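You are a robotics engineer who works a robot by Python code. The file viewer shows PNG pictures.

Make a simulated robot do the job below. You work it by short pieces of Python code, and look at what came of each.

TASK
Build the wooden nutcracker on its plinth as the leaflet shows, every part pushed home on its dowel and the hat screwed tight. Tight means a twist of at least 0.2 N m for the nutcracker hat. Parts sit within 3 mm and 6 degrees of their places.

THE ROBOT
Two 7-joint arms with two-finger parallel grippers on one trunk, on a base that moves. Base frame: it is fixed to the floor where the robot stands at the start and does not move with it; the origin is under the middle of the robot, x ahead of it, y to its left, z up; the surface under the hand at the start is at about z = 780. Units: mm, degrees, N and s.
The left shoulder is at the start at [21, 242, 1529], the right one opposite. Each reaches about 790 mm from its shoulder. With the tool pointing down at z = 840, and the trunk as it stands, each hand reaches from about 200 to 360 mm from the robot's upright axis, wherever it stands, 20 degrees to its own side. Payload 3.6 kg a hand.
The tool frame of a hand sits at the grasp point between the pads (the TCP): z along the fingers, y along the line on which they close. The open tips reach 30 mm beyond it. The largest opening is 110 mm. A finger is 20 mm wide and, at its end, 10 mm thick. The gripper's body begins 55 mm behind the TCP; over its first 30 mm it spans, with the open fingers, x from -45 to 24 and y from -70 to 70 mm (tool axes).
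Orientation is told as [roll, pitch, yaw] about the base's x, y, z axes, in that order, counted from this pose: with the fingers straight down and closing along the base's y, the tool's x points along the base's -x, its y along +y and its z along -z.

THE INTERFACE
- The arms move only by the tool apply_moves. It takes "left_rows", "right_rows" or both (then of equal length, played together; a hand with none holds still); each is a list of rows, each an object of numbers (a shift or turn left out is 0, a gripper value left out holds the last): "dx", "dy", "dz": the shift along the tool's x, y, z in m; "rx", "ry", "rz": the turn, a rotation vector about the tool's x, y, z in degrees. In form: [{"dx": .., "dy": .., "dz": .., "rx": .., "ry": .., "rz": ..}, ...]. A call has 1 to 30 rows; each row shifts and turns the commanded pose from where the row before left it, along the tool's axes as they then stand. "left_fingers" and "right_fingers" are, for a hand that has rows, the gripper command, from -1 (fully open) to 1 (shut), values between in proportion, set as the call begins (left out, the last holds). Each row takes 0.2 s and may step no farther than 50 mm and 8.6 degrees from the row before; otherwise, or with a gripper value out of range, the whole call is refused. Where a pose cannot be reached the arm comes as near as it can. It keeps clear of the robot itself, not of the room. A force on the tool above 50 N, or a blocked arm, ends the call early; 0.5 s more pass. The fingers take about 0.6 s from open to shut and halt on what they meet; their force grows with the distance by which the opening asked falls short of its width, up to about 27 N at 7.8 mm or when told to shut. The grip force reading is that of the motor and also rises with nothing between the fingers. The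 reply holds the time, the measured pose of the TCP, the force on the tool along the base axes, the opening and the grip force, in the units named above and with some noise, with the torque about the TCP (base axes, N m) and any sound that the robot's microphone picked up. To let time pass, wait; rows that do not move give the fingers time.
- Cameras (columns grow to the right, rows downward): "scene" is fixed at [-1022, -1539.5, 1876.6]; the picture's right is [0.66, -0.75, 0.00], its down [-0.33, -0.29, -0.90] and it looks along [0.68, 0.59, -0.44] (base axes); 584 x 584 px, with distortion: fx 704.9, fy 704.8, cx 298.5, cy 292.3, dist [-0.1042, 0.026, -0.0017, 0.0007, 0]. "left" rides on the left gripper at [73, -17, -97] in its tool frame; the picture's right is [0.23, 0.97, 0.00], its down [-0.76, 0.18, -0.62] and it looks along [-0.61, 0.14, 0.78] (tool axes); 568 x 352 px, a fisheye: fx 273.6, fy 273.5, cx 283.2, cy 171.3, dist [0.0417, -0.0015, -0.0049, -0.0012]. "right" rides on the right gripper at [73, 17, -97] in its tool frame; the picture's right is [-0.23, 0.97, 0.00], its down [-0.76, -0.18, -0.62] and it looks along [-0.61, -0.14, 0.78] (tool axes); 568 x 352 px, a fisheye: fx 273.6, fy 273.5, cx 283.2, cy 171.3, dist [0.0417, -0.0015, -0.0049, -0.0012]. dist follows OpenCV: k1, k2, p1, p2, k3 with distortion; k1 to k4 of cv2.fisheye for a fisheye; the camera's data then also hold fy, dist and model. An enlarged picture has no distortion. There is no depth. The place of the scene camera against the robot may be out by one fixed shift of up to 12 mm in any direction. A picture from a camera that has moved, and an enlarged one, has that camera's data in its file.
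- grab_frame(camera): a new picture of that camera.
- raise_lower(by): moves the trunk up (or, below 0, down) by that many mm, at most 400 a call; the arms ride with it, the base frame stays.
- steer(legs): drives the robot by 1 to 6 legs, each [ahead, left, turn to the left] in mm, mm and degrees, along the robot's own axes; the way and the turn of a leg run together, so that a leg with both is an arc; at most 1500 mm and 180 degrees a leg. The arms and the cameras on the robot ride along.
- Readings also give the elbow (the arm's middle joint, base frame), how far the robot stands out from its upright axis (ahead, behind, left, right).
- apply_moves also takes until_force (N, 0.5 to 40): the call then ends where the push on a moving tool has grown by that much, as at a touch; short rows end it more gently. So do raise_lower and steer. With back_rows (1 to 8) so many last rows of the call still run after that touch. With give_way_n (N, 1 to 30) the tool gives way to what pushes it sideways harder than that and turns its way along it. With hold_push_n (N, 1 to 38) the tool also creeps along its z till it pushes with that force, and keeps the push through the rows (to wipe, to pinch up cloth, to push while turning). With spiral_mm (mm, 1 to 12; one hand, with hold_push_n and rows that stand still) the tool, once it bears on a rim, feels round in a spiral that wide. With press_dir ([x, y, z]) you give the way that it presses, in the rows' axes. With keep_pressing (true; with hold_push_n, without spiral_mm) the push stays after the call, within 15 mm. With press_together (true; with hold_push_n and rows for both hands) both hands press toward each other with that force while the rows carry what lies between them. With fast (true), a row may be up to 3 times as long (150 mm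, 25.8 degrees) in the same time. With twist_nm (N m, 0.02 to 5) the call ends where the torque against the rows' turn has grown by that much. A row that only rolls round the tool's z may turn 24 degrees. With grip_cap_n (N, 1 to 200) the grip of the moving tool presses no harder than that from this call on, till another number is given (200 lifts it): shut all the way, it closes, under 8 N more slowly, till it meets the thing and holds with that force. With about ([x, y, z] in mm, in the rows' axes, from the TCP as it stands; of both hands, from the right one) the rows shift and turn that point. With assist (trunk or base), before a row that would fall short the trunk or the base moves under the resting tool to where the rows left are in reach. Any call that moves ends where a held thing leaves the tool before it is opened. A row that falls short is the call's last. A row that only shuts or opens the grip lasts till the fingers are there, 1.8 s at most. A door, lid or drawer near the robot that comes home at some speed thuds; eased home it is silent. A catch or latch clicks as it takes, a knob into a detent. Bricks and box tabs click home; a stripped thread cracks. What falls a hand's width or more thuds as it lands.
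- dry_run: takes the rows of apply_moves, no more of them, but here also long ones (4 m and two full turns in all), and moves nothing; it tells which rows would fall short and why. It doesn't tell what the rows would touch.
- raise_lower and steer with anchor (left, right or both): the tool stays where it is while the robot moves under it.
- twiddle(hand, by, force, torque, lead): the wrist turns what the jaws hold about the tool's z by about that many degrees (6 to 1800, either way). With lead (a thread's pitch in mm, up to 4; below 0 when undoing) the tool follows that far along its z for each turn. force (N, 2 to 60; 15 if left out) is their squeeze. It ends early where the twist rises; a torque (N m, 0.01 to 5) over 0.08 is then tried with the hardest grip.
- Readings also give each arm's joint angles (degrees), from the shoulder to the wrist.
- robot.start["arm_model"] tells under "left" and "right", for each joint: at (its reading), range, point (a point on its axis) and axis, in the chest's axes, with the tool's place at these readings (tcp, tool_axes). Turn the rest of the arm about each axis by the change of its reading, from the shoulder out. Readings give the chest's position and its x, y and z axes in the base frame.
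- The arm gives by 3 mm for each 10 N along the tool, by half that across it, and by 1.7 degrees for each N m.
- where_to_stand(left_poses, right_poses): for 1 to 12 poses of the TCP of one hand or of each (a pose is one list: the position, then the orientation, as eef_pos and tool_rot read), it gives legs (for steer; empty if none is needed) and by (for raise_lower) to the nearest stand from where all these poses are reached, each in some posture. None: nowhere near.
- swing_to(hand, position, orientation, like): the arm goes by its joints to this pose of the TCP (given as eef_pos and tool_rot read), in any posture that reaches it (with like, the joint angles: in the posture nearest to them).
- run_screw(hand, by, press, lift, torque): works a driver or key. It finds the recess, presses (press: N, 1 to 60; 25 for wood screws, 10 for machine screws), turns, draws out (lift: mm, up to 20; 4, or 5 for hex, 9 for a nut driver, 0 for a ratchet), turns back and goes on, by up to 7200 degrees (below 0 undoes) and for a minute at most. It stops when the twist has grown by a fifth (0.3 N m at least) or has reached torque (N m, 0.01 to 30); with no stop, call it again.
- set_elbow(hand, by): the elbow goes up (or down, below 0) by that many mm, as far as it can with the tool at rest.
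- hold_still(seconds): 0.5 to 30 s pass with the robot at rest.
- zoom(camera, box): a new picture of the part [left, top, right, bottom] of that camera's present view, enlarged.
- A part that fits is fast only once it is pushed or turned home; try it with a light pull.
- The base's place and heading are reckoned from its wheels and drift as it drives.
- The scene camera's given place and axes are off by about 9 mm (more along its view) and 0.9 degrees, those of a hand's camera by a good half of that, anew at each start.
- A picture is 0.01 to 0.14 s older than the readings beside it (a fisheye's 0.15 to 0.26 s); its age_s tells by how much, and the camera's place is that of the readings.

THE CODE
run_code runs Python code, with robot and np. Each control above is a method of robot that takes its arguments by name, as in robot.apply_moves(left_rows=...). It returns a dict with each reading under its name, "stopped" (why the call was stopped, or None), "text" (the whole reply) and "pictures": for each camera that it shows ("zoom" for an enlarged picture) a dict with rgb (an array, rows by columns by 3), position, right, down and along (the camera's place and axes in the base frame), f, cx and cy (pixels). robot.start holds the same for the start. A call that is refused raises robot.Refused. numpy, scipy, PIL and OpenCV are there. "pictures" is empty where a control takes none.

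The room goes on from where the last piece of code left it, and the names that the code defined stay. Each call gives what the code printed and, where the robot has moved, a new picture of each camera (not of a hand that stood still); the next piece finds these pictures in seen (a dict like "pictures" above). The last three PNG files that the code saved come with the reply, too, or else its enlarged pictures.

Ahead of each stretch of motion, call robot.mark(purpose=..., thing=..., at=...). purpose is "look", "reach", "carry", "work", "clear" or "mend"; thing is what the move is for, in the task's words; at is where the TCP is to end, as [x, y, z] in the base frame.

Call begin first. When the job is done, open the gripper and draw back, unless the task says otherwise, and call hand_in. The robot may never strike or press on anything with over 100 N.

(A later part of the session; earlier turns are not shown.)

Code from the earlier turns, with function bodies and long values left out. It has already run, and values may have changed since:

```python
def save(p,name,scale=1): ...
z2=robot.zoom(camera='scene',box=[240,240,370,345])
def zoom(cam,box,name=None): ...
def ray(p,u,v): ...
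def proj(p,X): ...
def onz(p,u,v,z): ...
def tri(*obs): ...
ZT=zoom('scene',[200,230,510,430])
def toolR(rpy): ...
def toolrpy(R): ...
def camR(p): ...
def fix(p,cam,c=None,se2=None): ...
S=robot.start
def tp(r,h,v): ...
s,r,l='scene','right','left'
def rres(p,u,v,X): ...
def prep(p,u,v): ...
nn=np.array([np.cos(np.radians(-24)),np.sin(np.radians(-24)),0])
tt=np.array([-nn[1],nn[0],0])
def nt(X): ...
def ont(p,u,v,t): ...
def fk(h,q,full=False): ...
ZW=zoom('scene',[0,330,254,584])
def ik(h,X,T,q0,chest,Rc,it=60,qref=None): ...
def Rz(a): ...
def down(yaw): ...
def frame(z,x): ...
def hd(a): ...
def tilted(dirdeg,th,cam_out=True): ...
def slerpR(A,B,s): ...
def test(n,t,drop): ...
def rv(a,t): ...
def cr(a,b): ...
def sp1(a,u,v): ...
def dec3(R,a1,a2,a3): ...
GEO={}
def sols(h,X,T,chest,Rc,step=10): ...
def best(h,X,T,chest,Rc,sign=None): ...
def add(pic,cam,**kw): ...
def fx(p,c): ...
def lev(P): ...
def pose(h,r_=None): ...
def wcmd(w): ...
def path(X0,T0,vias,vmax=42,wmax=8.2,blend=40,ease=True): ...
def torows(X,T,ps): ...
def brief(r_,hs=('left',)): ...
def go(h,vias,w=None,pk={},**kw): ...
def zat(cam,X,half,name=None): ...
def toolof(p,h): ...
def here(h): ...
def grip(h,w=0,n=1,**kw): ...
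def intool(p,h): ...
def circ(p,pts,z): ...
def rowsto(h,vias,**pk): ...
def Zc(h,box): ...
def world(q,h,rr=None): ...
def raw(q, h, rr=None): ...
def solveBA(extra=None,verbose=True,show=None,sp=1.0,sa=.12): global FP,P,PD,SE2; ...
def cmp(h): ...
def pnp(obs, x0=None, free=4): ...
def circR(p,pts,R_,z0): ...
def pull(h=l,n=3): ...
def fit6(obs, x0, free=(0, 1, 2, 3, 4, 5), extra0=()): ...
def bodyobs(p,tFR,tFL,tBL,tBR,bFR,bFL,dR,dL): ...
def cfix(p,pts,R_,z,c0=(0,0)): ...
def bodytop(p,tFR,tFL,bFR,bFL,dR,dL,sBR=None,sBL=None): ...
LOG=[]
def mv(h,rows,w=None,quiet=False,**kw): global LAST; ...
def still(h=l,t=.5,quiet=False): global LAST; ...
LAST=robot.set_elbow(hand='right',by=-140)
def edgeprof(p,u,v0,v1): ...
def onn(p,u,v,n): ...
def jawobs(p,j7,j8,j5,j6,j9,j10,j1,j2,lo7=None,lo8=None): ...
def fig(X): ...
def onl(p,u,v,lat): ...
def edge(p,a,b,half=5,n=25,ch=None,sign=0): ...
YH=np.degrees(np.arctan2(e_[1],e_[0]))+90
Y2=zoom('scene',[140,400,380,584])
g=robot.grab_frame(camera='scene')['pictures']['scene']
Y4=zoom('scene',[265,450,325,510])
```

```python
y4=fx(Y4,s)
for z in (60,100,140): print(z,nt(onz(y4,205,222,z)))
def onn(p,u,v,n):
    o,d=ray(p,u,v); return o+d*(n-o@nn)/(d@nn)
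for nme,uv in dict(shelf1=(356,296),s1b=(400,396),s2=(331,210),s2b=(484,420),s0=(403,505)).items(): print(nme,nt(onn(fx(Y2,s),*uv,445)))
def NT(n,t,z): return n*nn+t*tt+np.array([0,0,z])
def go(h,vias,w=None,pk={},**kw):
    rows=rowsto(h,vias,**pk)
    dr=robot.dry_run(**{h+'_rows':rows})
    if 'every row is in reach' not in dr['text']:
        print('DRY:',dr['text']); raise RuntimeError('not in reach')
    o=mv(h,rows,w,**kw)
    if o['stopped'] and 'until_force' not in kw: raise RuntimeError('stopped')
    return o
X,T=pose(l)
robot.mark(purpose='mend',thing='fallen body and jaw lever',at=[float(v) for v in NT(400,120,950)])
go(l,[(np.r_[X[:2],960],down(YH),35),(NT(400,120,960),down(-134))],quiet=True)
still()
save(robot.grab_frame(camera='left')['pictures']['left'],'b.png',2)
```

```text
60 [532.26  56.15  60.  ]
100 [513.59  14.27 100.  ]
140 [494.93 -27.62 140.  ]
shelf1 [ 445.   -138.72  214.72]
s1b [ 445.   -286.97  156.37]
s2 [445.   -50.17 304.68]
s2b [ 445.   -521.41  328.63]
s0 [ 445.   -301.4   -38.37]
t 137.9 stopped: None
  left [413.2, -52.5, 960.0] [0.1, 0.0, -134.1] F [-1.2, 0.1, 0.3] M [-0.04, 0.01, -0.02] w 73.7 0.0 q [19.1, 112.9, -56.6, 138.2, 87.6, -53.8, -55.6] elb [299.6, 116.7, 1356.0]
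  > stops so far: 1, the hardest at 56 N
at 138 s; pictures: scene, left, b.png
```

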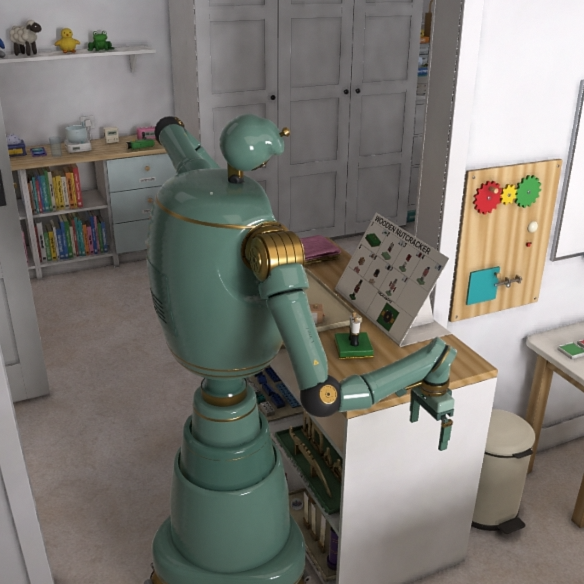

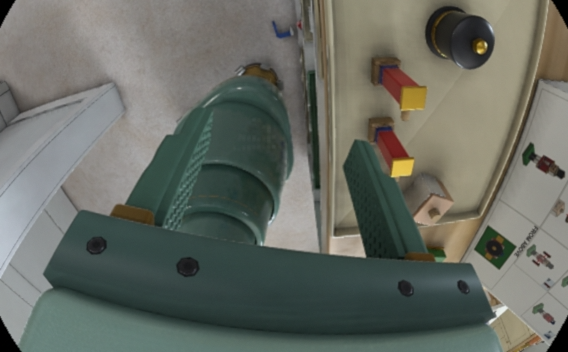

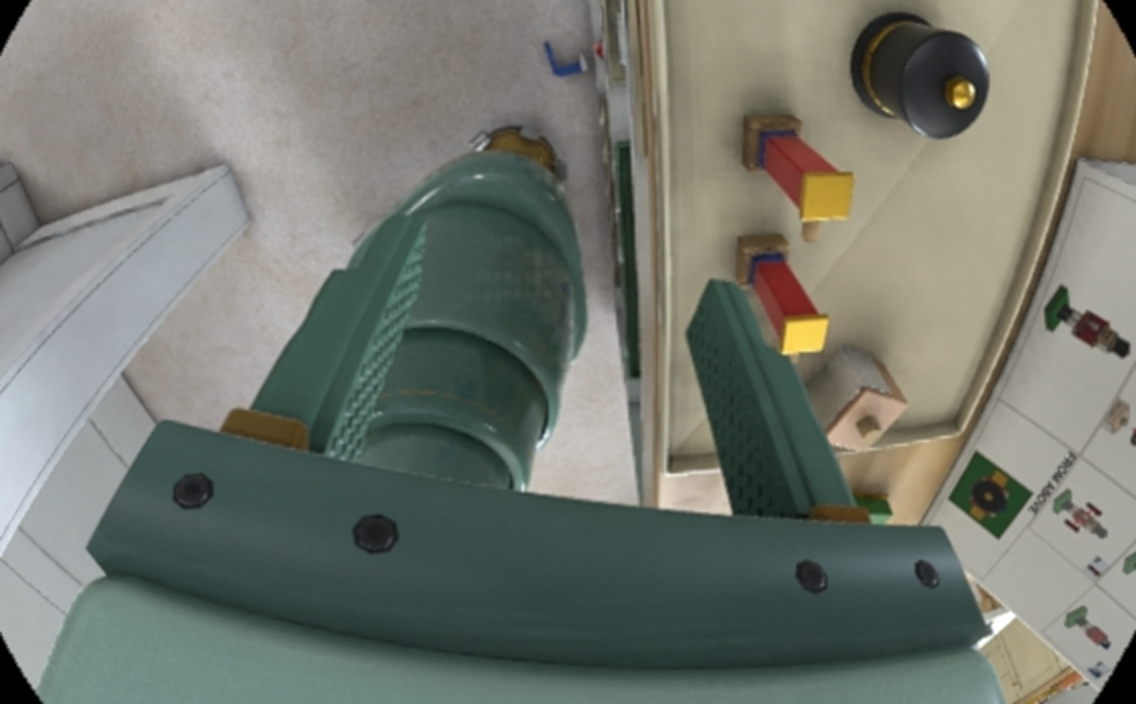

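```python
Z1=Zc(l,[258,0,328,70]); RZ1=LAST; Z2=Zc(l,[290,0,470,180])
z1=world(Z1,l); print(z1['position'],nt(z1['position']))
sc=fx(S['pictures']['scene'],s)
ZW2=fx(ZW,s)
for nme,uv in dict(a=(509,62),b=(516,190),c=(584,275)).items(): print(nme,nt(onn(ZW2,*uv,445)))
for nme,uv in dict(top=(27,151),s3=(34,224),s2=(38,345),s1=(43,453)).items(): print(nme,nt(onn(fx(ZT,s),*uv,445)))
```

```text
[ 451.3    12.42 1051.72] [ 407.23  194.91 1051.72]
a [445.   519.56 334.29]
b [445.   516.79  43.75]
c [445.   157.82 104.96]
top [445.   528.02 790.69]
s3 [445.   506.14 633.54]
s2 [445.   521.13 328.71]
s1 [445.   525.21  34.51]
at 138 s; pictures: 298_zoom.png, 299_zoom.png
```

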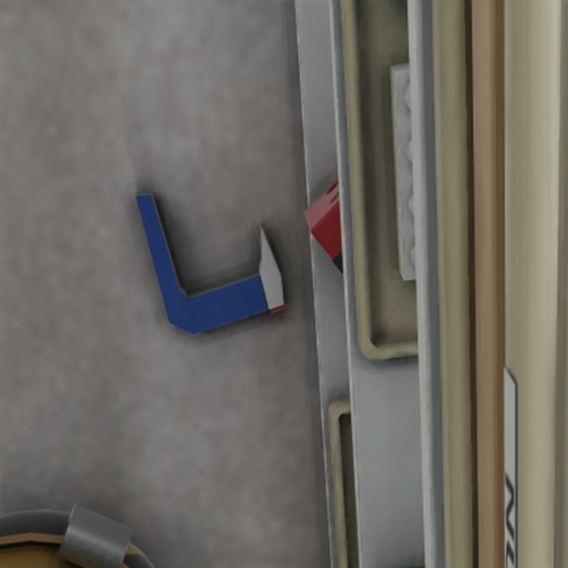

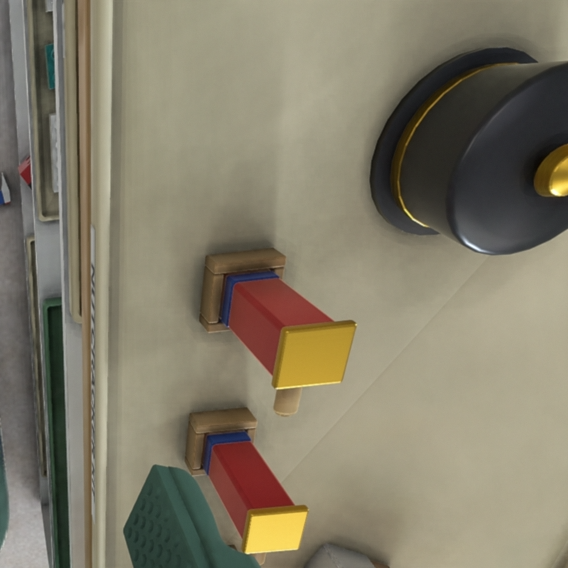

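```python
for nme,uv in dict(levEnd=(145,196),j7=(168,321),j5=(193,334),lip=(285,309),tip=(261,224),wheel=(50,512)).items(): print(nme,nt(onz(z1,*uv,14 if nme!='wheel' else 70)))
for z in (40,80,100): print(z,'body corner',nt(onz(z1,305,212,z)),nt(onz(z1,340,272,z)),'edge',nt(onz(z1,312,290,z)))
print('shelf2 edge',nt(onz(z1,343,240,328)),'trayB corner',nt(onz(z1,330,405,55)))
Jf=onz(z1,225,305,14); print(Jf)
for nme,ps in (('jaw',[[*Jf[:2],35,0,0,-24]]),('jaw high',[[*Jf[:2],35,0,0,-24],[*Jf[:2],150,0,0,-24]]),('body45',[[*NT(465,80,100),0,-50,-24]]),('body80',[[*NT(465,80,90),0,-75,-24]])):
    o=robot.where_to_stand(left_poses=[[float(v) for v in p_] for p_ in ps]); print(nme,o['text'])
```

```text
levEnd [363.51  65.9   14.  ]
j7 [367.59   6.5   14.  ]
j5 [380.25  -1.41  14.  ]
lip [431.08   4.78  14.  ]
tip [422.22  46.11  14.  ]
wheel [293.25 -68.6   70.  ]
40 body corner [444.68  52.49  40.  ] [460.47  23.31  40.  ] edge [445.32  16.73  40.  ]
80 body corner [443.2   58.12  80.  ] [458.37  30.1   80.  ] edge [443.82  23.77  80.  ]
100 body corner [442.46  60.93 100.  ] [457.32  33.49 100.  ] edge [443.06  27.3  100.  ]
shelf2 edge [447.17  82.44 328.  ] trayB corner [449.84 -36.4   55.  ]
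[ 368.91 -152.71   14.  ]
jaw legs: None
by: None
jaw high legs: None
by: None
body45 legs: None
by: None
body80 legs: None
by: None
at 138 s; pictures: scene
```

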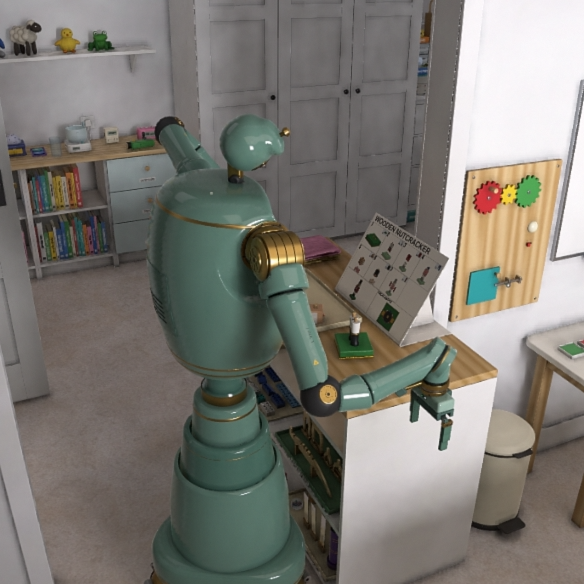

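```python
for pitch in (0,-20,-40,-60):
    for z in (50,70,90,110,130,160,200,250):
        o=robot.where_to_stand(left_poses=[[float(Jf[0]),float(Jf[1]),z,0,pitch,-24]])
        if o.get('legs') is not None: print(pitch,z,o['text'].replace('\n',' | ')); break
    else: print(pitch,'none')
```

```text
0 200 legs: [] | by: -300.0
-20 200 legs: [[-150.0, 375.0, 0.0], [0.0, 0.0, -60.0]] | by: -300.0
-40 250 legs: [] | by: -300.0
-60 none
at 138 s; pictures: scene
```

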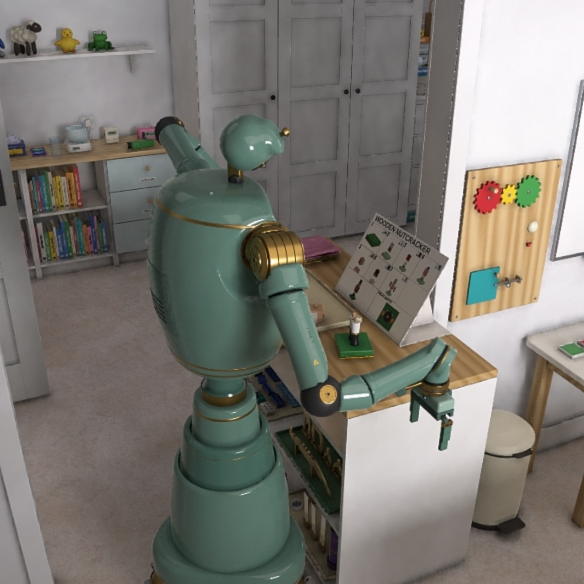

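```python
print(GEO[l]['ds'].max(),GEO[l]['qs'][np.argmax(GEO[l]['ds'])],GEO[l]['ds'][0],GEO[l]['L'])
g=robot.grab_frame(camera='left')['pictures']['left']; gw=world(intool(g,l),l)
for uv in [(113,84),(124,108),(20,112),(0,85),(62,188),(78,211)]: print(uv,onz(gw,*uv,0).round(),nt(onz(gw,*uv,0)).round())
Z3=Zc(l,[0,40,200,300])
ZZ=zoom('scene',[0,150,290,584])
```

```text
602.8891881832725 11.0 600.9878182647778 190.0009473660592
(113, 84) [-360.  103.    0.] [-371.  -53.    0.]
(124, 108) [-403.  -13.    0.] [-363. -176.    0.]
(20, 112) [-1012.   416.     0.] [-1094.   -32.     0.]
(0, 85) [-998.  624.    0.] [-1166.   164.     0.]
(62, 188) [-1262.   -88.     0.] [-1117.  -594.     0.]
(78, 211) [-1350.  -280.     0.] [-1119.  -804.     0.]
at 138 s; pictures: 337_zoom.png, 338_zoom.png
```

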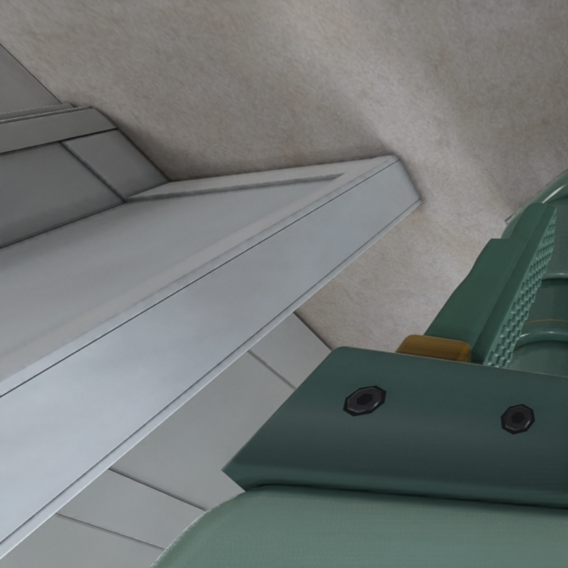

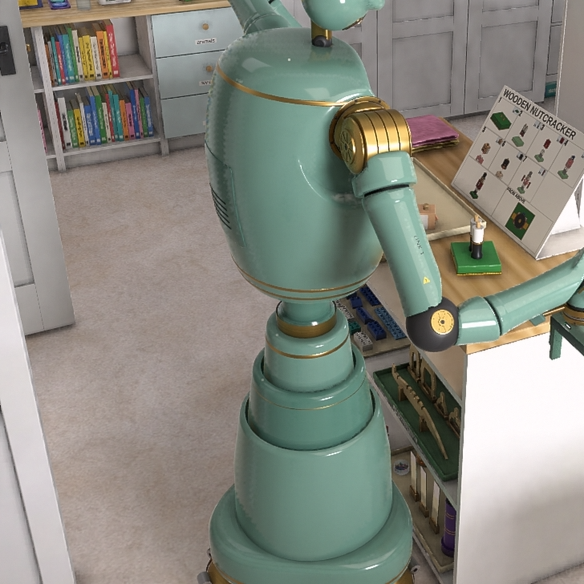

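```python
def RF(x,y,z,rr=None):
    rr=rr or LAST; a,b,h_=rr['robot x, y, heading']; return np.array([a,b,0])+Rz(h_)@[x,y,z]
def base(rr=None):
    rr=rr or LAST; a,b,h_=rr['robot x, y, heading']; q=nt(np.array([a,b,0])); return np.array([q[0],q[1],h_+24])
X,T=pose(r)
robot.mark(purpose='mend',thing='fallen body and jaw lever',at=[float(v) for v in RF(420,-270,985)])
go(r,[(X+[0,0,90]+tt*30,toolR([0,-20,-24]),40),(RF(420,-270,985),toolR([0,-50,-14]))])
print(LAST['stands out'],nt(np.array(LAST['right_elbow'])),base())
```

```text
t 140.4 stopped: None
  right [316.3, -774.6, 986.6] [-0.2, -49.8, -14.0] F [-0.3, -0.2, -0.6] M [-0.03, -0.01, 0.0] w 109.9 0.0 q [-4.8, 18.4, 3.7, 137.6, 47.0, -90.9, 30.3] elb [-66.6, -684.8, 962.2]
  > right joints allow a turn about the tool's z of: [60.0, -260.0]
  > stops so far: 1, the hardest at 56 N
[457.0, 305.0, 611.0, 404.0] [ 217.69 -652.68  962.2 ] [ 183.56 -310.26    0.6 ]
at 140 s; pictures: scene, right
```

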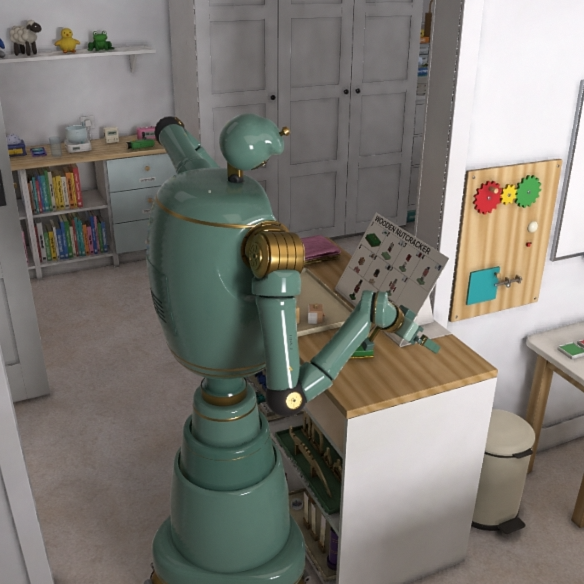

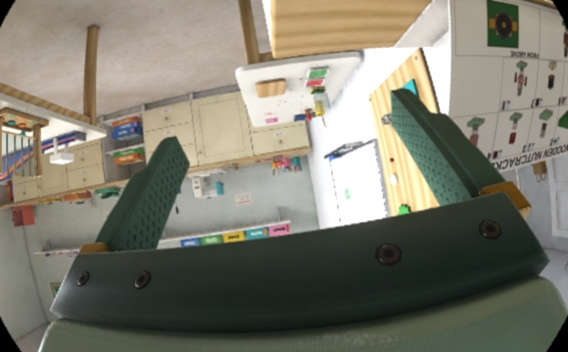

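```python
LAST=robot.steer(legs=[[-108,0,0],[0,660,0],[0,0,-90.6]]); brief(LAST,(l,r)); print(base(),LAST['stands out'])
still(quiet=True)
Y7=zoom('scene',[240,440,330,530])
```

```text
t 149.7 stopped: None
  left [504.8, -77.5, 960.5] [-0.2, -0.1, 134.9] F [-0.6, -0.2, 0.8] M [0.01, -0.02, 0.01] w 73.7 0.1 q [18.8, 112.4, -56.2, 137.8, 88.0, -54.5, -55.4] elb [674.3, 32.6, 1356.0]
  right [-213.4, 33.5, 983.7] [0.1, -50.1, -105.2] F [-0.2, -0.2, 0.7] M [0.01, -0.01, -0.03] w 109.9 0.1 q [-5.4, 18.4, 3.9, 137.6, 46.8, -89.9, 29.8] elb [-113.6, 416.8, 961.3]
  > stops so far: 1, the hardest at 56 N
[ 65.23 351.85 -90.8 ] [456.0, 325.0, 611.0, 404.0]
at 150 s; pictures: scene, right, left, 344_zoom.png
```

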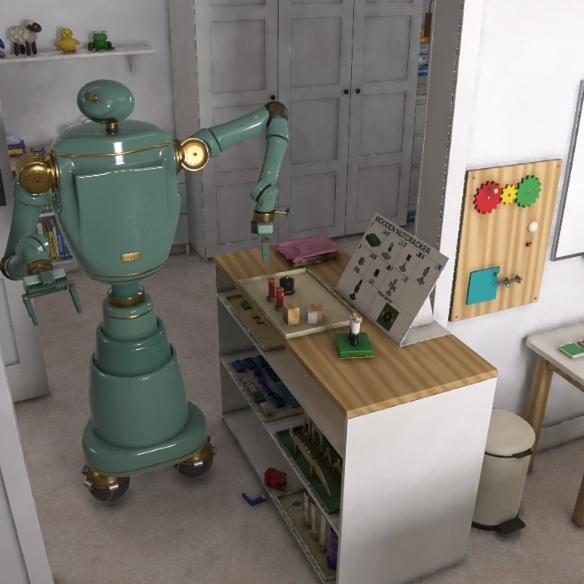

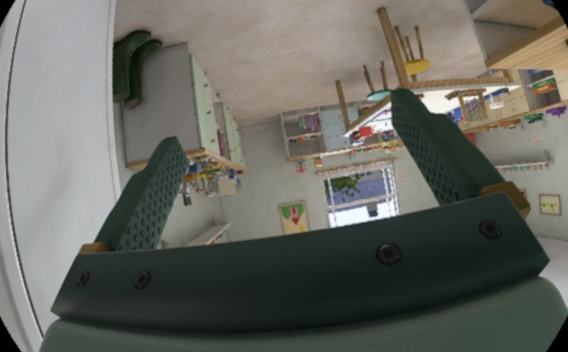

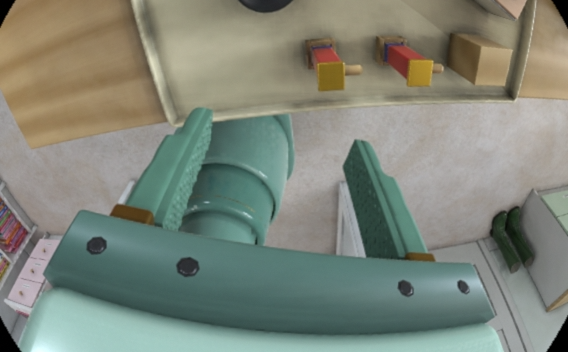

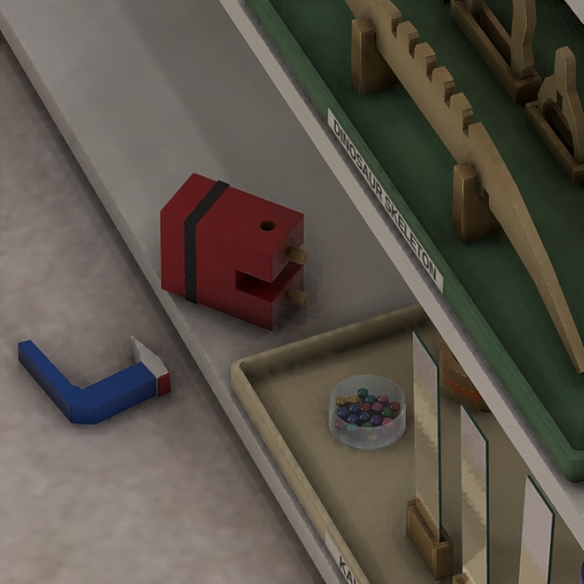

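```python
RA0=LAST; AA1=Zc(l,[295,20,445,100])
X,T=pose(l)
robot.mark(purpose='mend',thing='fallen body',at=[float(v) for v in NT(300,60,400)])
go(l,[(NT(300,70,945),down(110),50),(NT(300,60,720),down(100))])
print(nt(np.array(LAST['left_elbow'])),nt(pose(l)[0]))
```

```text
t 153.2 stopped: None
  left [298.7, -68.5, 721.2] [-0.1, 0.2, 100.0] F [-0.1, 0.1, 0.6] M [0.02, -0.02, 0.0] w 73.7 0.1 q [14.7, 42.2, -54.8, 102.6, 58.1, -88.0, -69.4] elb [553.1, 16.4, 1016.5]
  > left joints allow a turn about the tool's z of: [110.0, -230.0]
  > stops so far: 1, the hardest at 56 N
[ 498.61  239.95 1016.5 ] [300.74  58.91 721.2 ]
at 153 s; pictures: scene, left, 346_zoom.png
```

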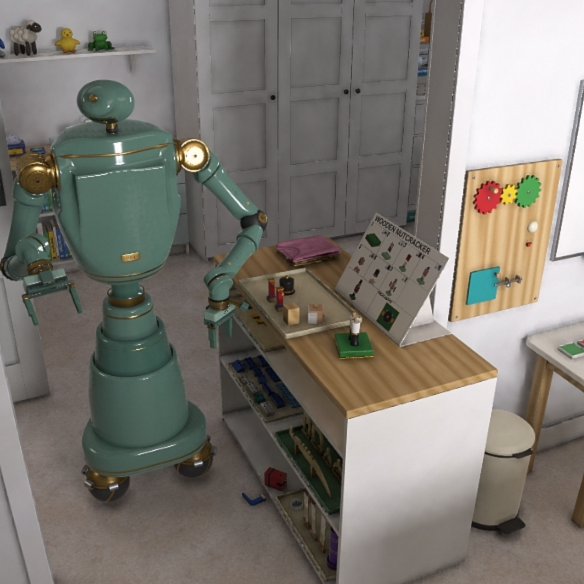

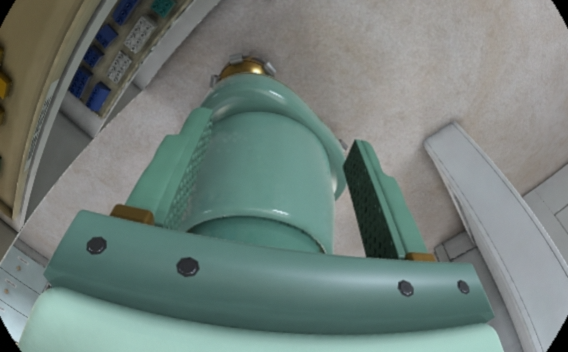

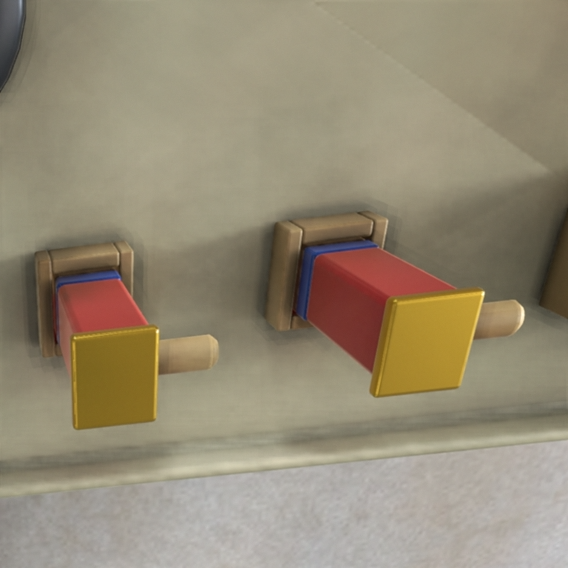

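```python
LAST=robot.set_elbow(hand='left',by=-90); brief(LAST); print(nt(np.array(LAST['left_elbow'])),LAST['stands out'])
```

```text
t 154.8 stopped: None
  left [299.9, -68.8, 720.9] [-0.1, -0.1, 100.1] F [-0.1, -0.2, -0.5] M [-0.01, -0.01, -0.02] w 73.7 0.1 q [-7.4, 10.3, -10.0, 102.4, 41.8, -106.9, -99.6] elb [465.7, 165.6, 952.9]
  > left hand out of reach, approached as far as the arm can: row 1
  > stops so far: 1, the hardest at 56 N
[358.08 340.7  952.9 ] [456.0, 325.0, 351.0, 404.0]
at 155 s; pictures: scene
```

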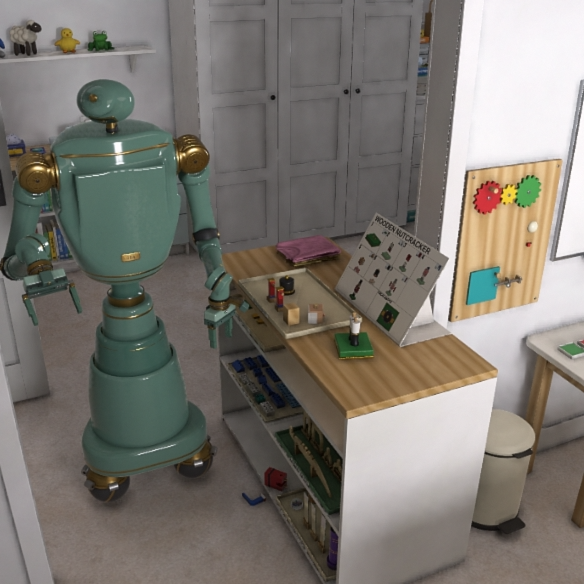

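```python
def stat():
    print('base',base(),'chest',nt(np.array(LAST['chest position'])),'bow',round(np.degrees(np.arcsin(-LAST['chest axes'][0][2])),1),'travel',LAST['trunk travel left (down, up)'],'out',LAST['stands out'])
    for h in (l,r): print(h,'tcp',nt(pose(h)[0]),'elbow',nt(np.array(LAST[h+'_elbow'])),LAST[h+'_joint angles'])
LAST=robot.raise_lower(by=-150); print(LAST['stopped']); stat()
if LAST['stands out'][2]<358:
    LAST=robot.raise_lower(by=LAST['trunk travel left (down, up)'][0]); print(LAST['stopped']); stat()
```

```text
the arm was blocked (no touch is felt); the commanded pose is now the measured one
base [ 65.32 351.89 -90.7 ] chest [  65.38  287.34 1140.1 ] bow 11.2 travel [-251.0, 512.0] out [457.0, 325.0, 456.0, 463.0]
left tcp [298.89  59.62 591.1 ] elbow [444.71 296.84 858.2 ] [-0.9, 29.0, -29.0, 105.6, 48.0, -96.6, -83.0]
right tcp [-208.23  -58.45  853.6 ] elbow [-325.8   336.91  869.9 ] [-8.4, 28.9, 1.0, 142.4, 42.3, -81.8, 38.0]
at 157 s; pictures: scene, right, left
```

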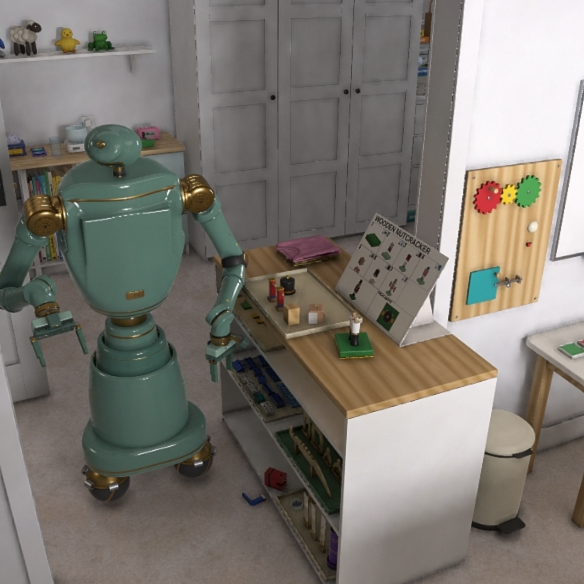

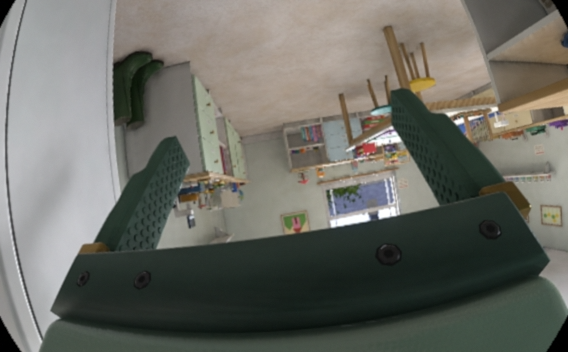

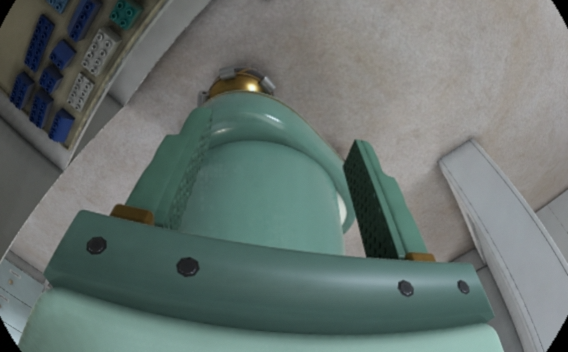

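```python
LAST=robot.steer(legs=[[-130,-110,0]]); print(LAST['stopped']); stat(); still(quiet=True)
Y8=zoom('scene',[240,240,370,345])
a=z2['pictures']['zoom']['rgb']; save({'rgb':np.hstack([a,Y8['rgb'],(a//2+Y8['rgb']//2)])},'a.png')
```

```text
None
base [-41.06 487.33 -90.6 ] chest [ -44.37  416.57 1138.8 ] bow 11.1 travel [-253.0, 510.0] out [457.0, 319.0, 456.0, 463.0]
left tcp [191.32 190.59 591.3 ] elbow [338.98 425.9  859.2 ] [-1.0, 29.1, -29.0, 105.7, 48.1, -96.7, -82.9]
right tcp [-315.88   70.74  853.2 ] elbow [-438.86  461.28  870.5 ] [-8.3, 28.8, 1.0, 142.2, 42.3, -81.7, 38.0]
at 160 s; pictures: scene, right, left, a.png
```

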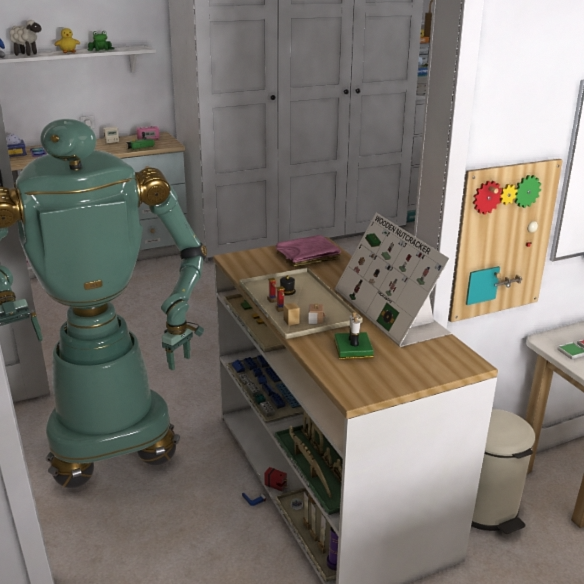

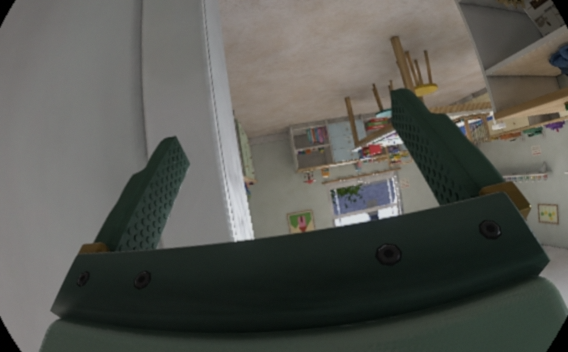

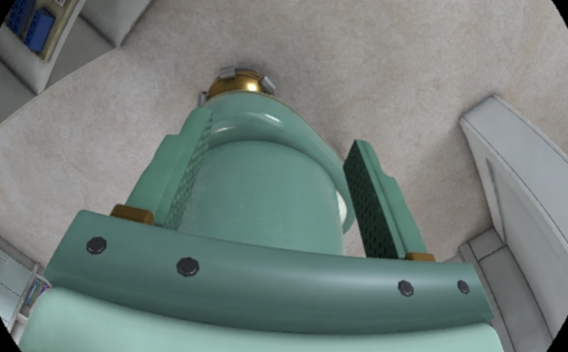

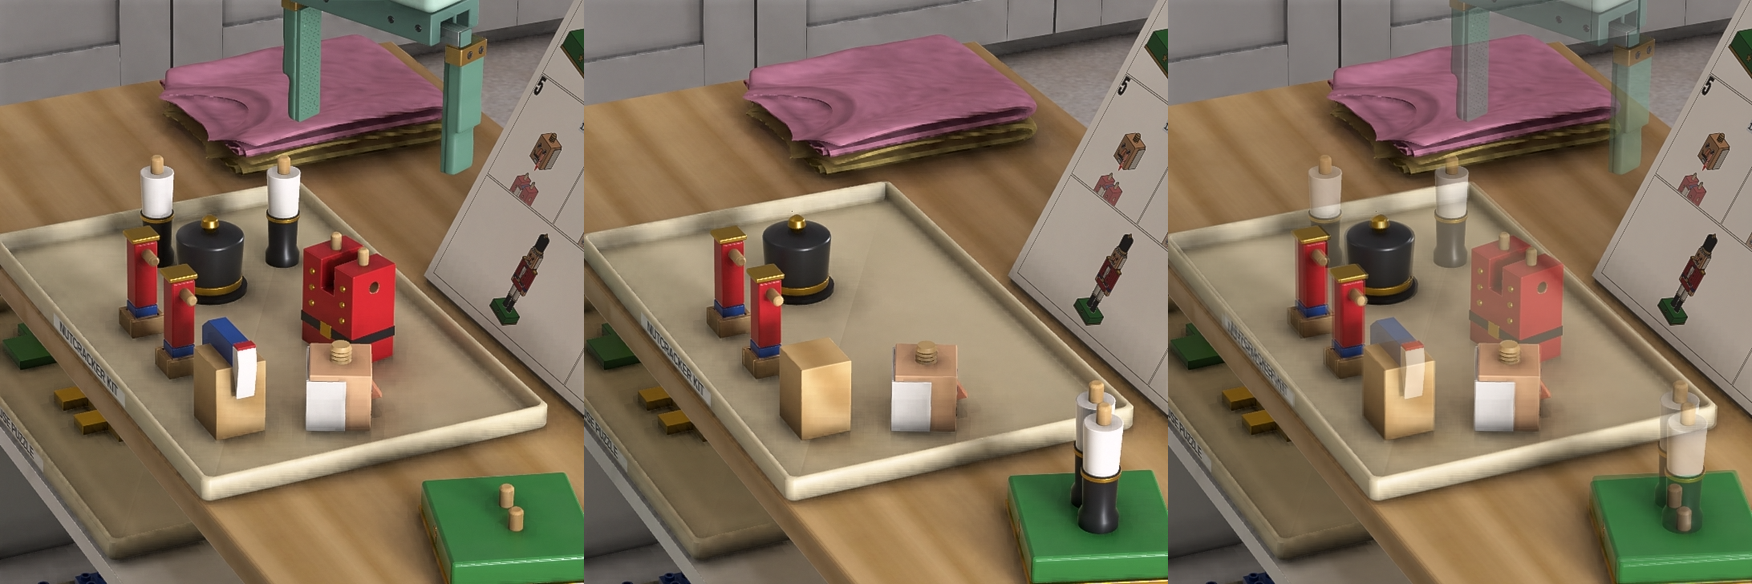

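```python
def go2(vl,vr,wl=None,wr=None,pk={},**kw):
    global LAST
    Xl,Tl=pose(l);Xr,Tr=pose(r); pl=path(Xl,Tl,vl,**pk); pr=path(Xr,Tr,vr,**pk); n=max(len(pl),len(pr))
    def rs(X,T,ps):
        ps=[(X,T)]+ps; m=len(ps)-1; out=[]
        for i in range(1,n+1):
            s_=i*m/n; k=min(int(s_),m-1); f=s_-k; out.append((ps[k][0]*(1-f)+ps[k+1][0]*f,slerpR(ps[k][1],ps[k+1][1],f)))
        return torows(X,T,out)
    a=dict(left_rows=rs(Xl,Tl,pl),right_rows=rs(Xr,Tr,pr)); dr=robot.dry_run(**a)
    if 'every row is in reach' not in dr['text']: print('DRY:',dr['text']); raise RuntimeError('not in reach')
    if wl is not None: a['left_fingers']=wcmd(wl)
    if wr is not None: a['right_fingers']=wcmd(wr)
    LAST=robot.apply_moves(**a,**kw); LOG.append(LAST['text']); brief(LAST,(l,r))
    if LAST['stopped'] and 'until_force' not in kw: raise RuntimeError('stopped')
go2([(RF(310,240,470),down(100))],[(RF(390,-240,640),toolR([0,-20,-114]))])
stat()
LAST=robot.raise_lower(by=-260); print(LAST['stopped'],LAST['text'][-200:]); stat()
```

```text
t 162.0 stopped: None
  left [251.6, 80.8, 471.4] [0.1, -0.1, 100.1] F [0.0, -0.4, 0.2] M [0.02, 0.01, 0.04] w 73.7 0.1 q [9.3, 21.7, -36.5, 70.6, 37.9, -67.3, -98.8] elb [427.0, 227.5, 839.8]
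  right [-220.2, 205.3, 643.0] [0.0, -20.4, -114.0] F [-0.2, 0.0, -0.1] M [0.02, 0.01, 0.02] w 109.9 0.1 q [-2.6, 15.7, -12.8, 110.1, 31.3, -87.3, 42.8] elb [-153.5, 549.8, 836.4]
  > left joints allow a turn about the tool's z of: [140.0, -130.0]
  > right joints allow a turn about the tool's z of: [50.0, -310.0]
  > stops so far: 2, the hardest at 56 N
base [-40.81 487.   -90.6 ] chest [ -42.47  415.99 1139.3 ] bow 11.1 travel [-253.0, 510.0] out [411.0, 319.0, 417.0, 383.0]
left tcp [196.98 176.15 471.4 ] elbow [297.55 381.51 839.8 ] [9.3, 21.7, -36.5, 70.6, 37.9, -67.3, -98.8]
right tcp [-284.67   97.99  643.  ] elbow [-363.85  439.83  836.4 ] [-2.6, 15.7, -12.8, 110.1, 31.3, -87.3, 42.8]
None out: [411.0, 319.0, 473.0, 345.0]
chest position: [81.9, 291.4, 887.2]
chest axes: [[-0.3544, -0.779, -0.5173], [0.9102, -0.4142, 0.0], [-0.2143, -0.4708, 0.8558]]
stops so far: 2, the hardest at 56 N
base [-40.81 487.   -90.6 ] chest [-43.7  299.52 887.2 ] bow 31.2 travel [0.0, 763.0] out [411.0, 319.0, 473.0, 345.0]
left tcp [196.41 175.24 218.3 ] elbow [351.27 321.58 608.  ] [18.5, 33.2, -49.3, 85.6, 30.0, -61.5, -80.8]
right tcp [-284.57   99.24  389.8 ] elbow [-329.84  448.52  613.6 ] [-5.8, 9.4, -6.0, 124.7, 23.0, -79.3, 33.1]
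at 166 s; pictures: scene, right, left
```

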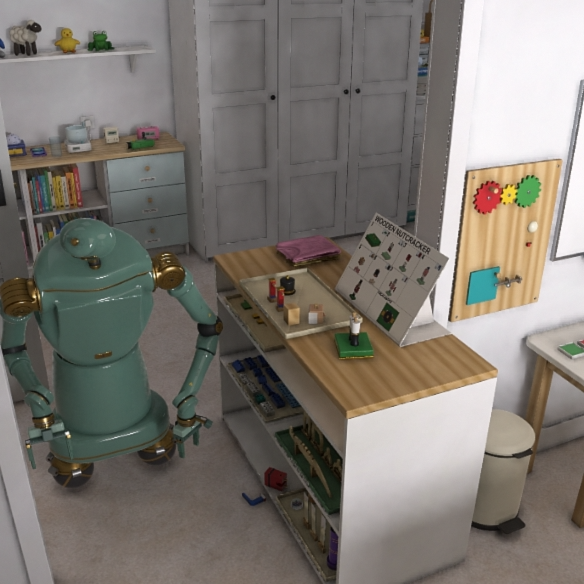

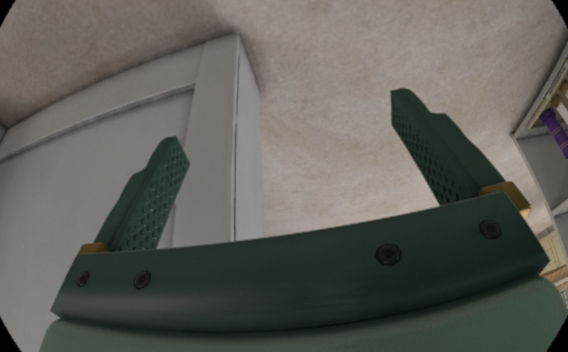

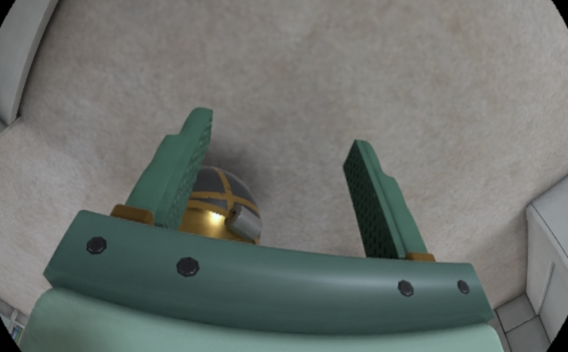

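```python
def dry(h,X1,T1,n=6):
    X,T=pose(h); ps=[(X+(np.array(X1)-X)*k/n,slerpR(T,T1,k/n)) for k in range(1,n+1)]
    return robot.dry_run(**{h+'_rows':torows(X,T,ps)})['text']
print(dry(l,RF(300,260,60),down(100)))
print(dry(l,RF(300,260,95),down(100)))
for x_,y_ in ((300,260),(270,290),(240,320),(210,340),(340,240)):
    for z in (80,85,90,95,100,105,110,120,130):
        t_=dry(l,RF(x_,y_,z),down(100))
        if 'every row is in reach' in t_: print(x_,y_,z); break
    else: print(x_,y_,'none',t_)
```

```text
left hand would fall short: row 5, 6 (row 5: the arm is stretched; short by 7.0 mm and 0.0 degrees; no clear posture reaches the last pose from here; with assist the robot looks for a place from which the rows are in reach)
every row is in reach
300 260 95
270 290 90
240 320 90
210 340 95
340 240 100
at 166 s; pictures: scene
```

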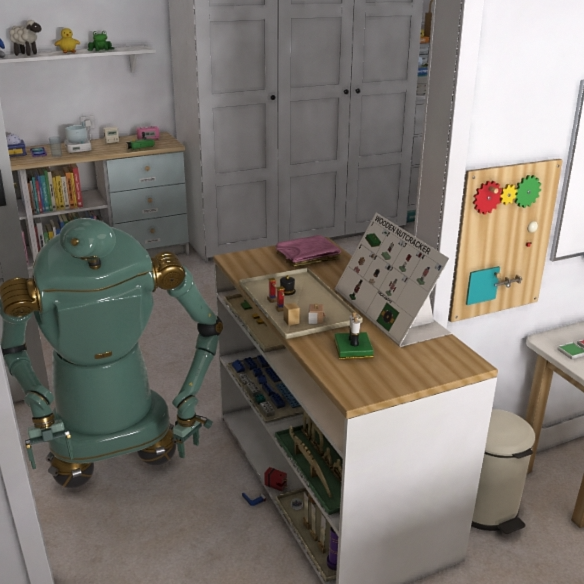

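```python
y7=fx(Y7,s)
save({'rgb':Z1['rgb'][150:360,120:380]},'a.png',4)
for nme,a,b in (('A',(161,211),(309,230)),('A0',(162,289),(305,212)),('levEnd',(18,343),(137,195)),('j7',(72,405),(168,321)),('lip',(170,374),(285,309)),('tip',(131,336),(261,224))):
    X,e=tri((y7,*a),(z1,*b)); print(nme,nt(X),e)
for z in (100,105,110):
    print(z,[nt(onz(y7,*uv,z)).round(1) for uv in ((161,211),(195,173),(305,214),(273,253))],[nt(onz(y7,*uv,z-60.3)).round(1) for uv in ((162,289),(272,330))])
```

```text
A [443.26  52.74  95.64] [0.7, 0.7]
A0 [443.5   52.42  36.47] [1.4, 1.4]
levEnd [357.81  67.52  14.76] [1.8, 1.8]
j7 [366.98   6.89  14.91] [0.7, 0.7]
lip [429.3    5.65  15.59] [1.8, 1.8]
tip [420.86  46.51  13.64] [1.4, 1.4]
100 [array([440.7,  48.2, 100. ]), array([471.8,  70.5, 100. ]), array([516.4,  10.7, 100. ]), array([485.9, -11.9, 100. ])] [array([440.8,  49.4,  39.7]), array([486.1,  -9.4,  39.7])]
105 [array([438.6,  42.9, 105. ]), array([469.6,  65.1, 105. ]), array([514. ,   5.5, 105. ]), array([483.7, -17. , 105. ])] [array([438.8,  44.2,  44.7]), array([483.9, -14.4,  44.7])]
110 [array([436.5,  37.6, 110. ]), array([467.3,  59.7, 110. ]), array([511.7,   0.3, 110. ]), array([481.4, -22.2, 110. ])] [array([436.7,  39.1,  49.7]), array([481.7, -19.4,  49.7])]
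at 166 s; pictures: a.png
```

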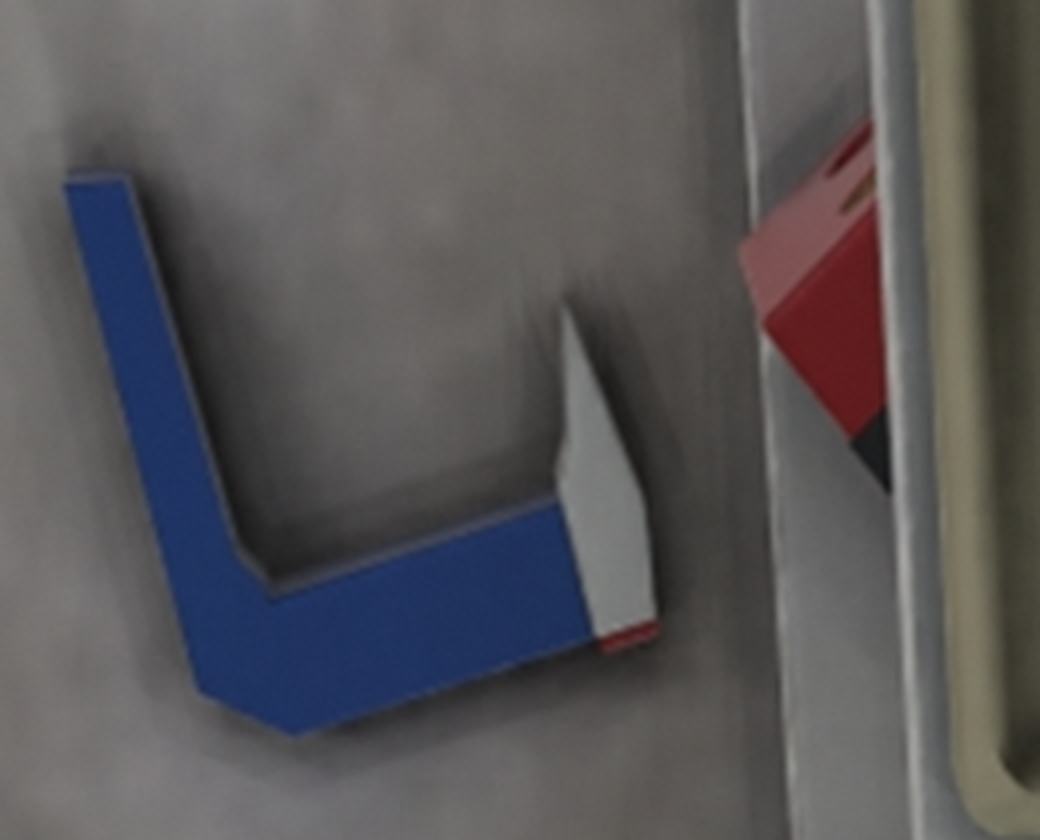

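```python
def Rb(): return Rz(LAST['robot x, y, heading'][2])
def torf(X): a,b,h_=LAST['robot x, y, heading']; return Rz(-h_)@(np.array(X)-[a,b,0])
def chest(): return np.array(LAST['chest position']),np.array(LAST['chest axes']).T
lean=np.radians(20.3)
# robot axes: ahead = -t, left = +n
zt_=np.array([0,np.sin(lean),-np.cos(lean)]); thick=np.array([-0.59,0.81,0]); axis=np.array([0.8,0.6,0])
xt_=np.cross(thick,zt_); xt_/=np.linalg.norm(xt_); xt_*=np.sign(xt_@axis)
Tg=frame(zt_,xt_); print(Tg)
Wr=np.array([240,266,279.5]); Xg=Wr+190*zt_; print('tcp',Xg,'tips',Wr+220*zt_)
ch,Rc=chest(); Xw=RF(*Xg); Tw=Rb()@Tg
for mg,q,E in sols(l,Xw,Tw,ch,Rc,15): print(int(mg),q.round(),torf(E).round())
print(torf(ch+Rc@GEO[l]['S']),LAST['left_joint angles'])
```

```text
[[ 0.79  0.61  0.  ]
 [ 0.58 -0.74  0.35]
 [ 0.21 -0.27 -0.94]]
tcp [240.   331.92 101.3 ] tips [240.   342.33  73.16]
16 [ 42.  -6. 131.  24. 115. -11. -22.] [244. 229. 567.]
16 [ 42.  -6. 131.  24. -71.  11. 153.] [244. 229. 567.]
15 [ 39.  -8. 116.  24. 141.  -8. -35.] [237. 225. 566.]
15 [ 39.  -8. 116.  24. -43.   8. 141.] [237. 225. 566.]
14 [ 37.  -9. 100.  24.  -2.   7. 115.] [229. 222. 565.]
14 [  34.   -9.   85.   24. -137.   -8.  -87.] [220. 222. 565.]
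14 [34. -9. 85. 24. 39.  8. 88.] [220. 222. 565.]
14 [  31.   -8.   70.   24. -109.  -11.  -99.] [212. 223. 565.]
14 [31. -8. 70. 24. 65. 11. 75.] [212. 223. 565.]
16 [  28.   -7.   55.   24.  -90.  -15. -102.] [204. 227. 564.]
16 [28. -7. 55. 24. 82. 15. 70.] [204. 227. 564.]
18 [  26.   -5.   40.   24.  -75.  -18. -100.] [198. 233. 564.]
18 [26. -5. 40. 24. 95. 18. 70.] [198. 233. 564.]
20 [ 24.  -2.  25.  24. -63. -22. -97.] [193. 240. 564.]
20 [ 24.  -2.  25.  24. 106.  22.  72.] [193. 240. 564.]
21 [ 24.   0.  11.  24. -51. -25. -92.] [191. 248. 564.]
21 [ 24.   0.  11.  24. 116.  25.  76.] [191. 248. 564.]
21 [ 23.   3.  -4.  24. -40. -28. -86.] [190. 257. 565.]
21 [ 23.   3.  -4.  24. 126.  28.  80.] [190. 257. 565.]
21 [ 24.   6. -19.  24. -30. -31. -80.] [192. 265. 565.]
21 [ 24.   6. -19.  24. 135.  31.  85.] [192. 265. 565.]
21 [ 25.   9. -34.  24. -20. -33. -73.] [196. 272. 566.]
20 [ 25.   9. -34.  24. 144.  33.  90.] [196. 272. 566.]
21 [ 27.  11. -49.  24. -10. -34. -67.] [202. 279. 566.]
11 [ 27.  11. -49.  24. 153.  34.  95.] [202. 279. 566.]
21 [ 30.  13. -64.  24.  -0. -35. -61.] [209. 283. 567.]
2 [ 30.  13. -64.  24. 162.  35. 101.] [209. 283. 567.]
21 [ 33.  13. -79.  24.   9. -35. -54.] [217. 286. 567.]
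21 [ 36.  14. -95.  24.  18. -35. -48.] [225. 286. 568.]
21 [  38.   13. -110.   24.   27.  -34.  -42.] [233. 285. 568.]
21 [  41.   12. -125.   24.   36.  -33.  -36.] [241. 281. 569.]
3 [  41.   12. -125.   24. -160.   33.  127.] [241. 281. 569.]
6 [  43.   10. -141.   24.   45.  -31.  -31.] [247. 275. 569.]
6 [  43.   10. -141.   24. -150.   31.  133.] [247. 275. 569.]
1 [ 44.  -4. 146.  24.  97. -15. -17.] [249. 236. 567.]
1 [ 44.  -4. 146.  24. -90.  15. 155.] [249. 236. 567.]
[203.83 240.91 877.23] [18.5, 33.2, -49.3, 85.6, 30.0, -61.5, -80.8]
at 166 s; pictures: none, as the robot has not moved
```

```python
def swing(h,X,T,like=None):
    global LAST
    kw=dict(hand=h,position=[float(v) for v in X],orientation=[float(v) for v in toolrpy(T)])
    if like is not None: kw['like']=[float(v) for v in like]
    LAST=robot.swing_to(**kw); LOG.append(LAST['text']); brief(LAST,(h,))
robot.mark(purpose='mend',thing='fallen body',at=[float(v) for v in NT(454,56,101)])
swing(l,Xw,Tw,[24,-2,25,24,-63,-22,-97]); still(quiet=True)
print(torf(pose(l)[0]),torf(LAST['left_elbow'])); stat()
Y9=zoom('scene',[150,380,320,550])
```

```text
t 168.2 stopped: None
  left [363.3, 105.3, 101.6] [-16.5, 12.3, 101.3] F [0.1, 0.1, -0.3] M [-0.06, -0.01, -0.02] w 73.7 0.1 q [23.3, -1.9, 20.4, 25.0, -57.6, -23.7, -96.0] elb [301.5, 189.3, 563.4]
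  > stops so far: 2, the hardest at 56 N
[239.98 332.48 101.3 ] [190.19 241.6  564.2 ]
base [-40.81 487.   -90.6 ] chest [-43.66 299.43 887.4 ] bow 31.1 travel [0.0, 763.0] out [411.0, 319.0, 383.0, 345.0]
left tcp [289.13 243.56 101.3 ] elbow [198.78 294.3  564.2 ] [23.5, -1.8, 20.2, 24.5, -58.0, -23.7, -95.4]
right tcp [-285.09   99.44  388.5 ] elbow [-329.84  448.52  613.6 ] [-5.7, 9.4, -6.0, 124.5, 22.9, -79.2, 33.1]
at 169 s; pictures: scene, left, 386_zoom.png
```

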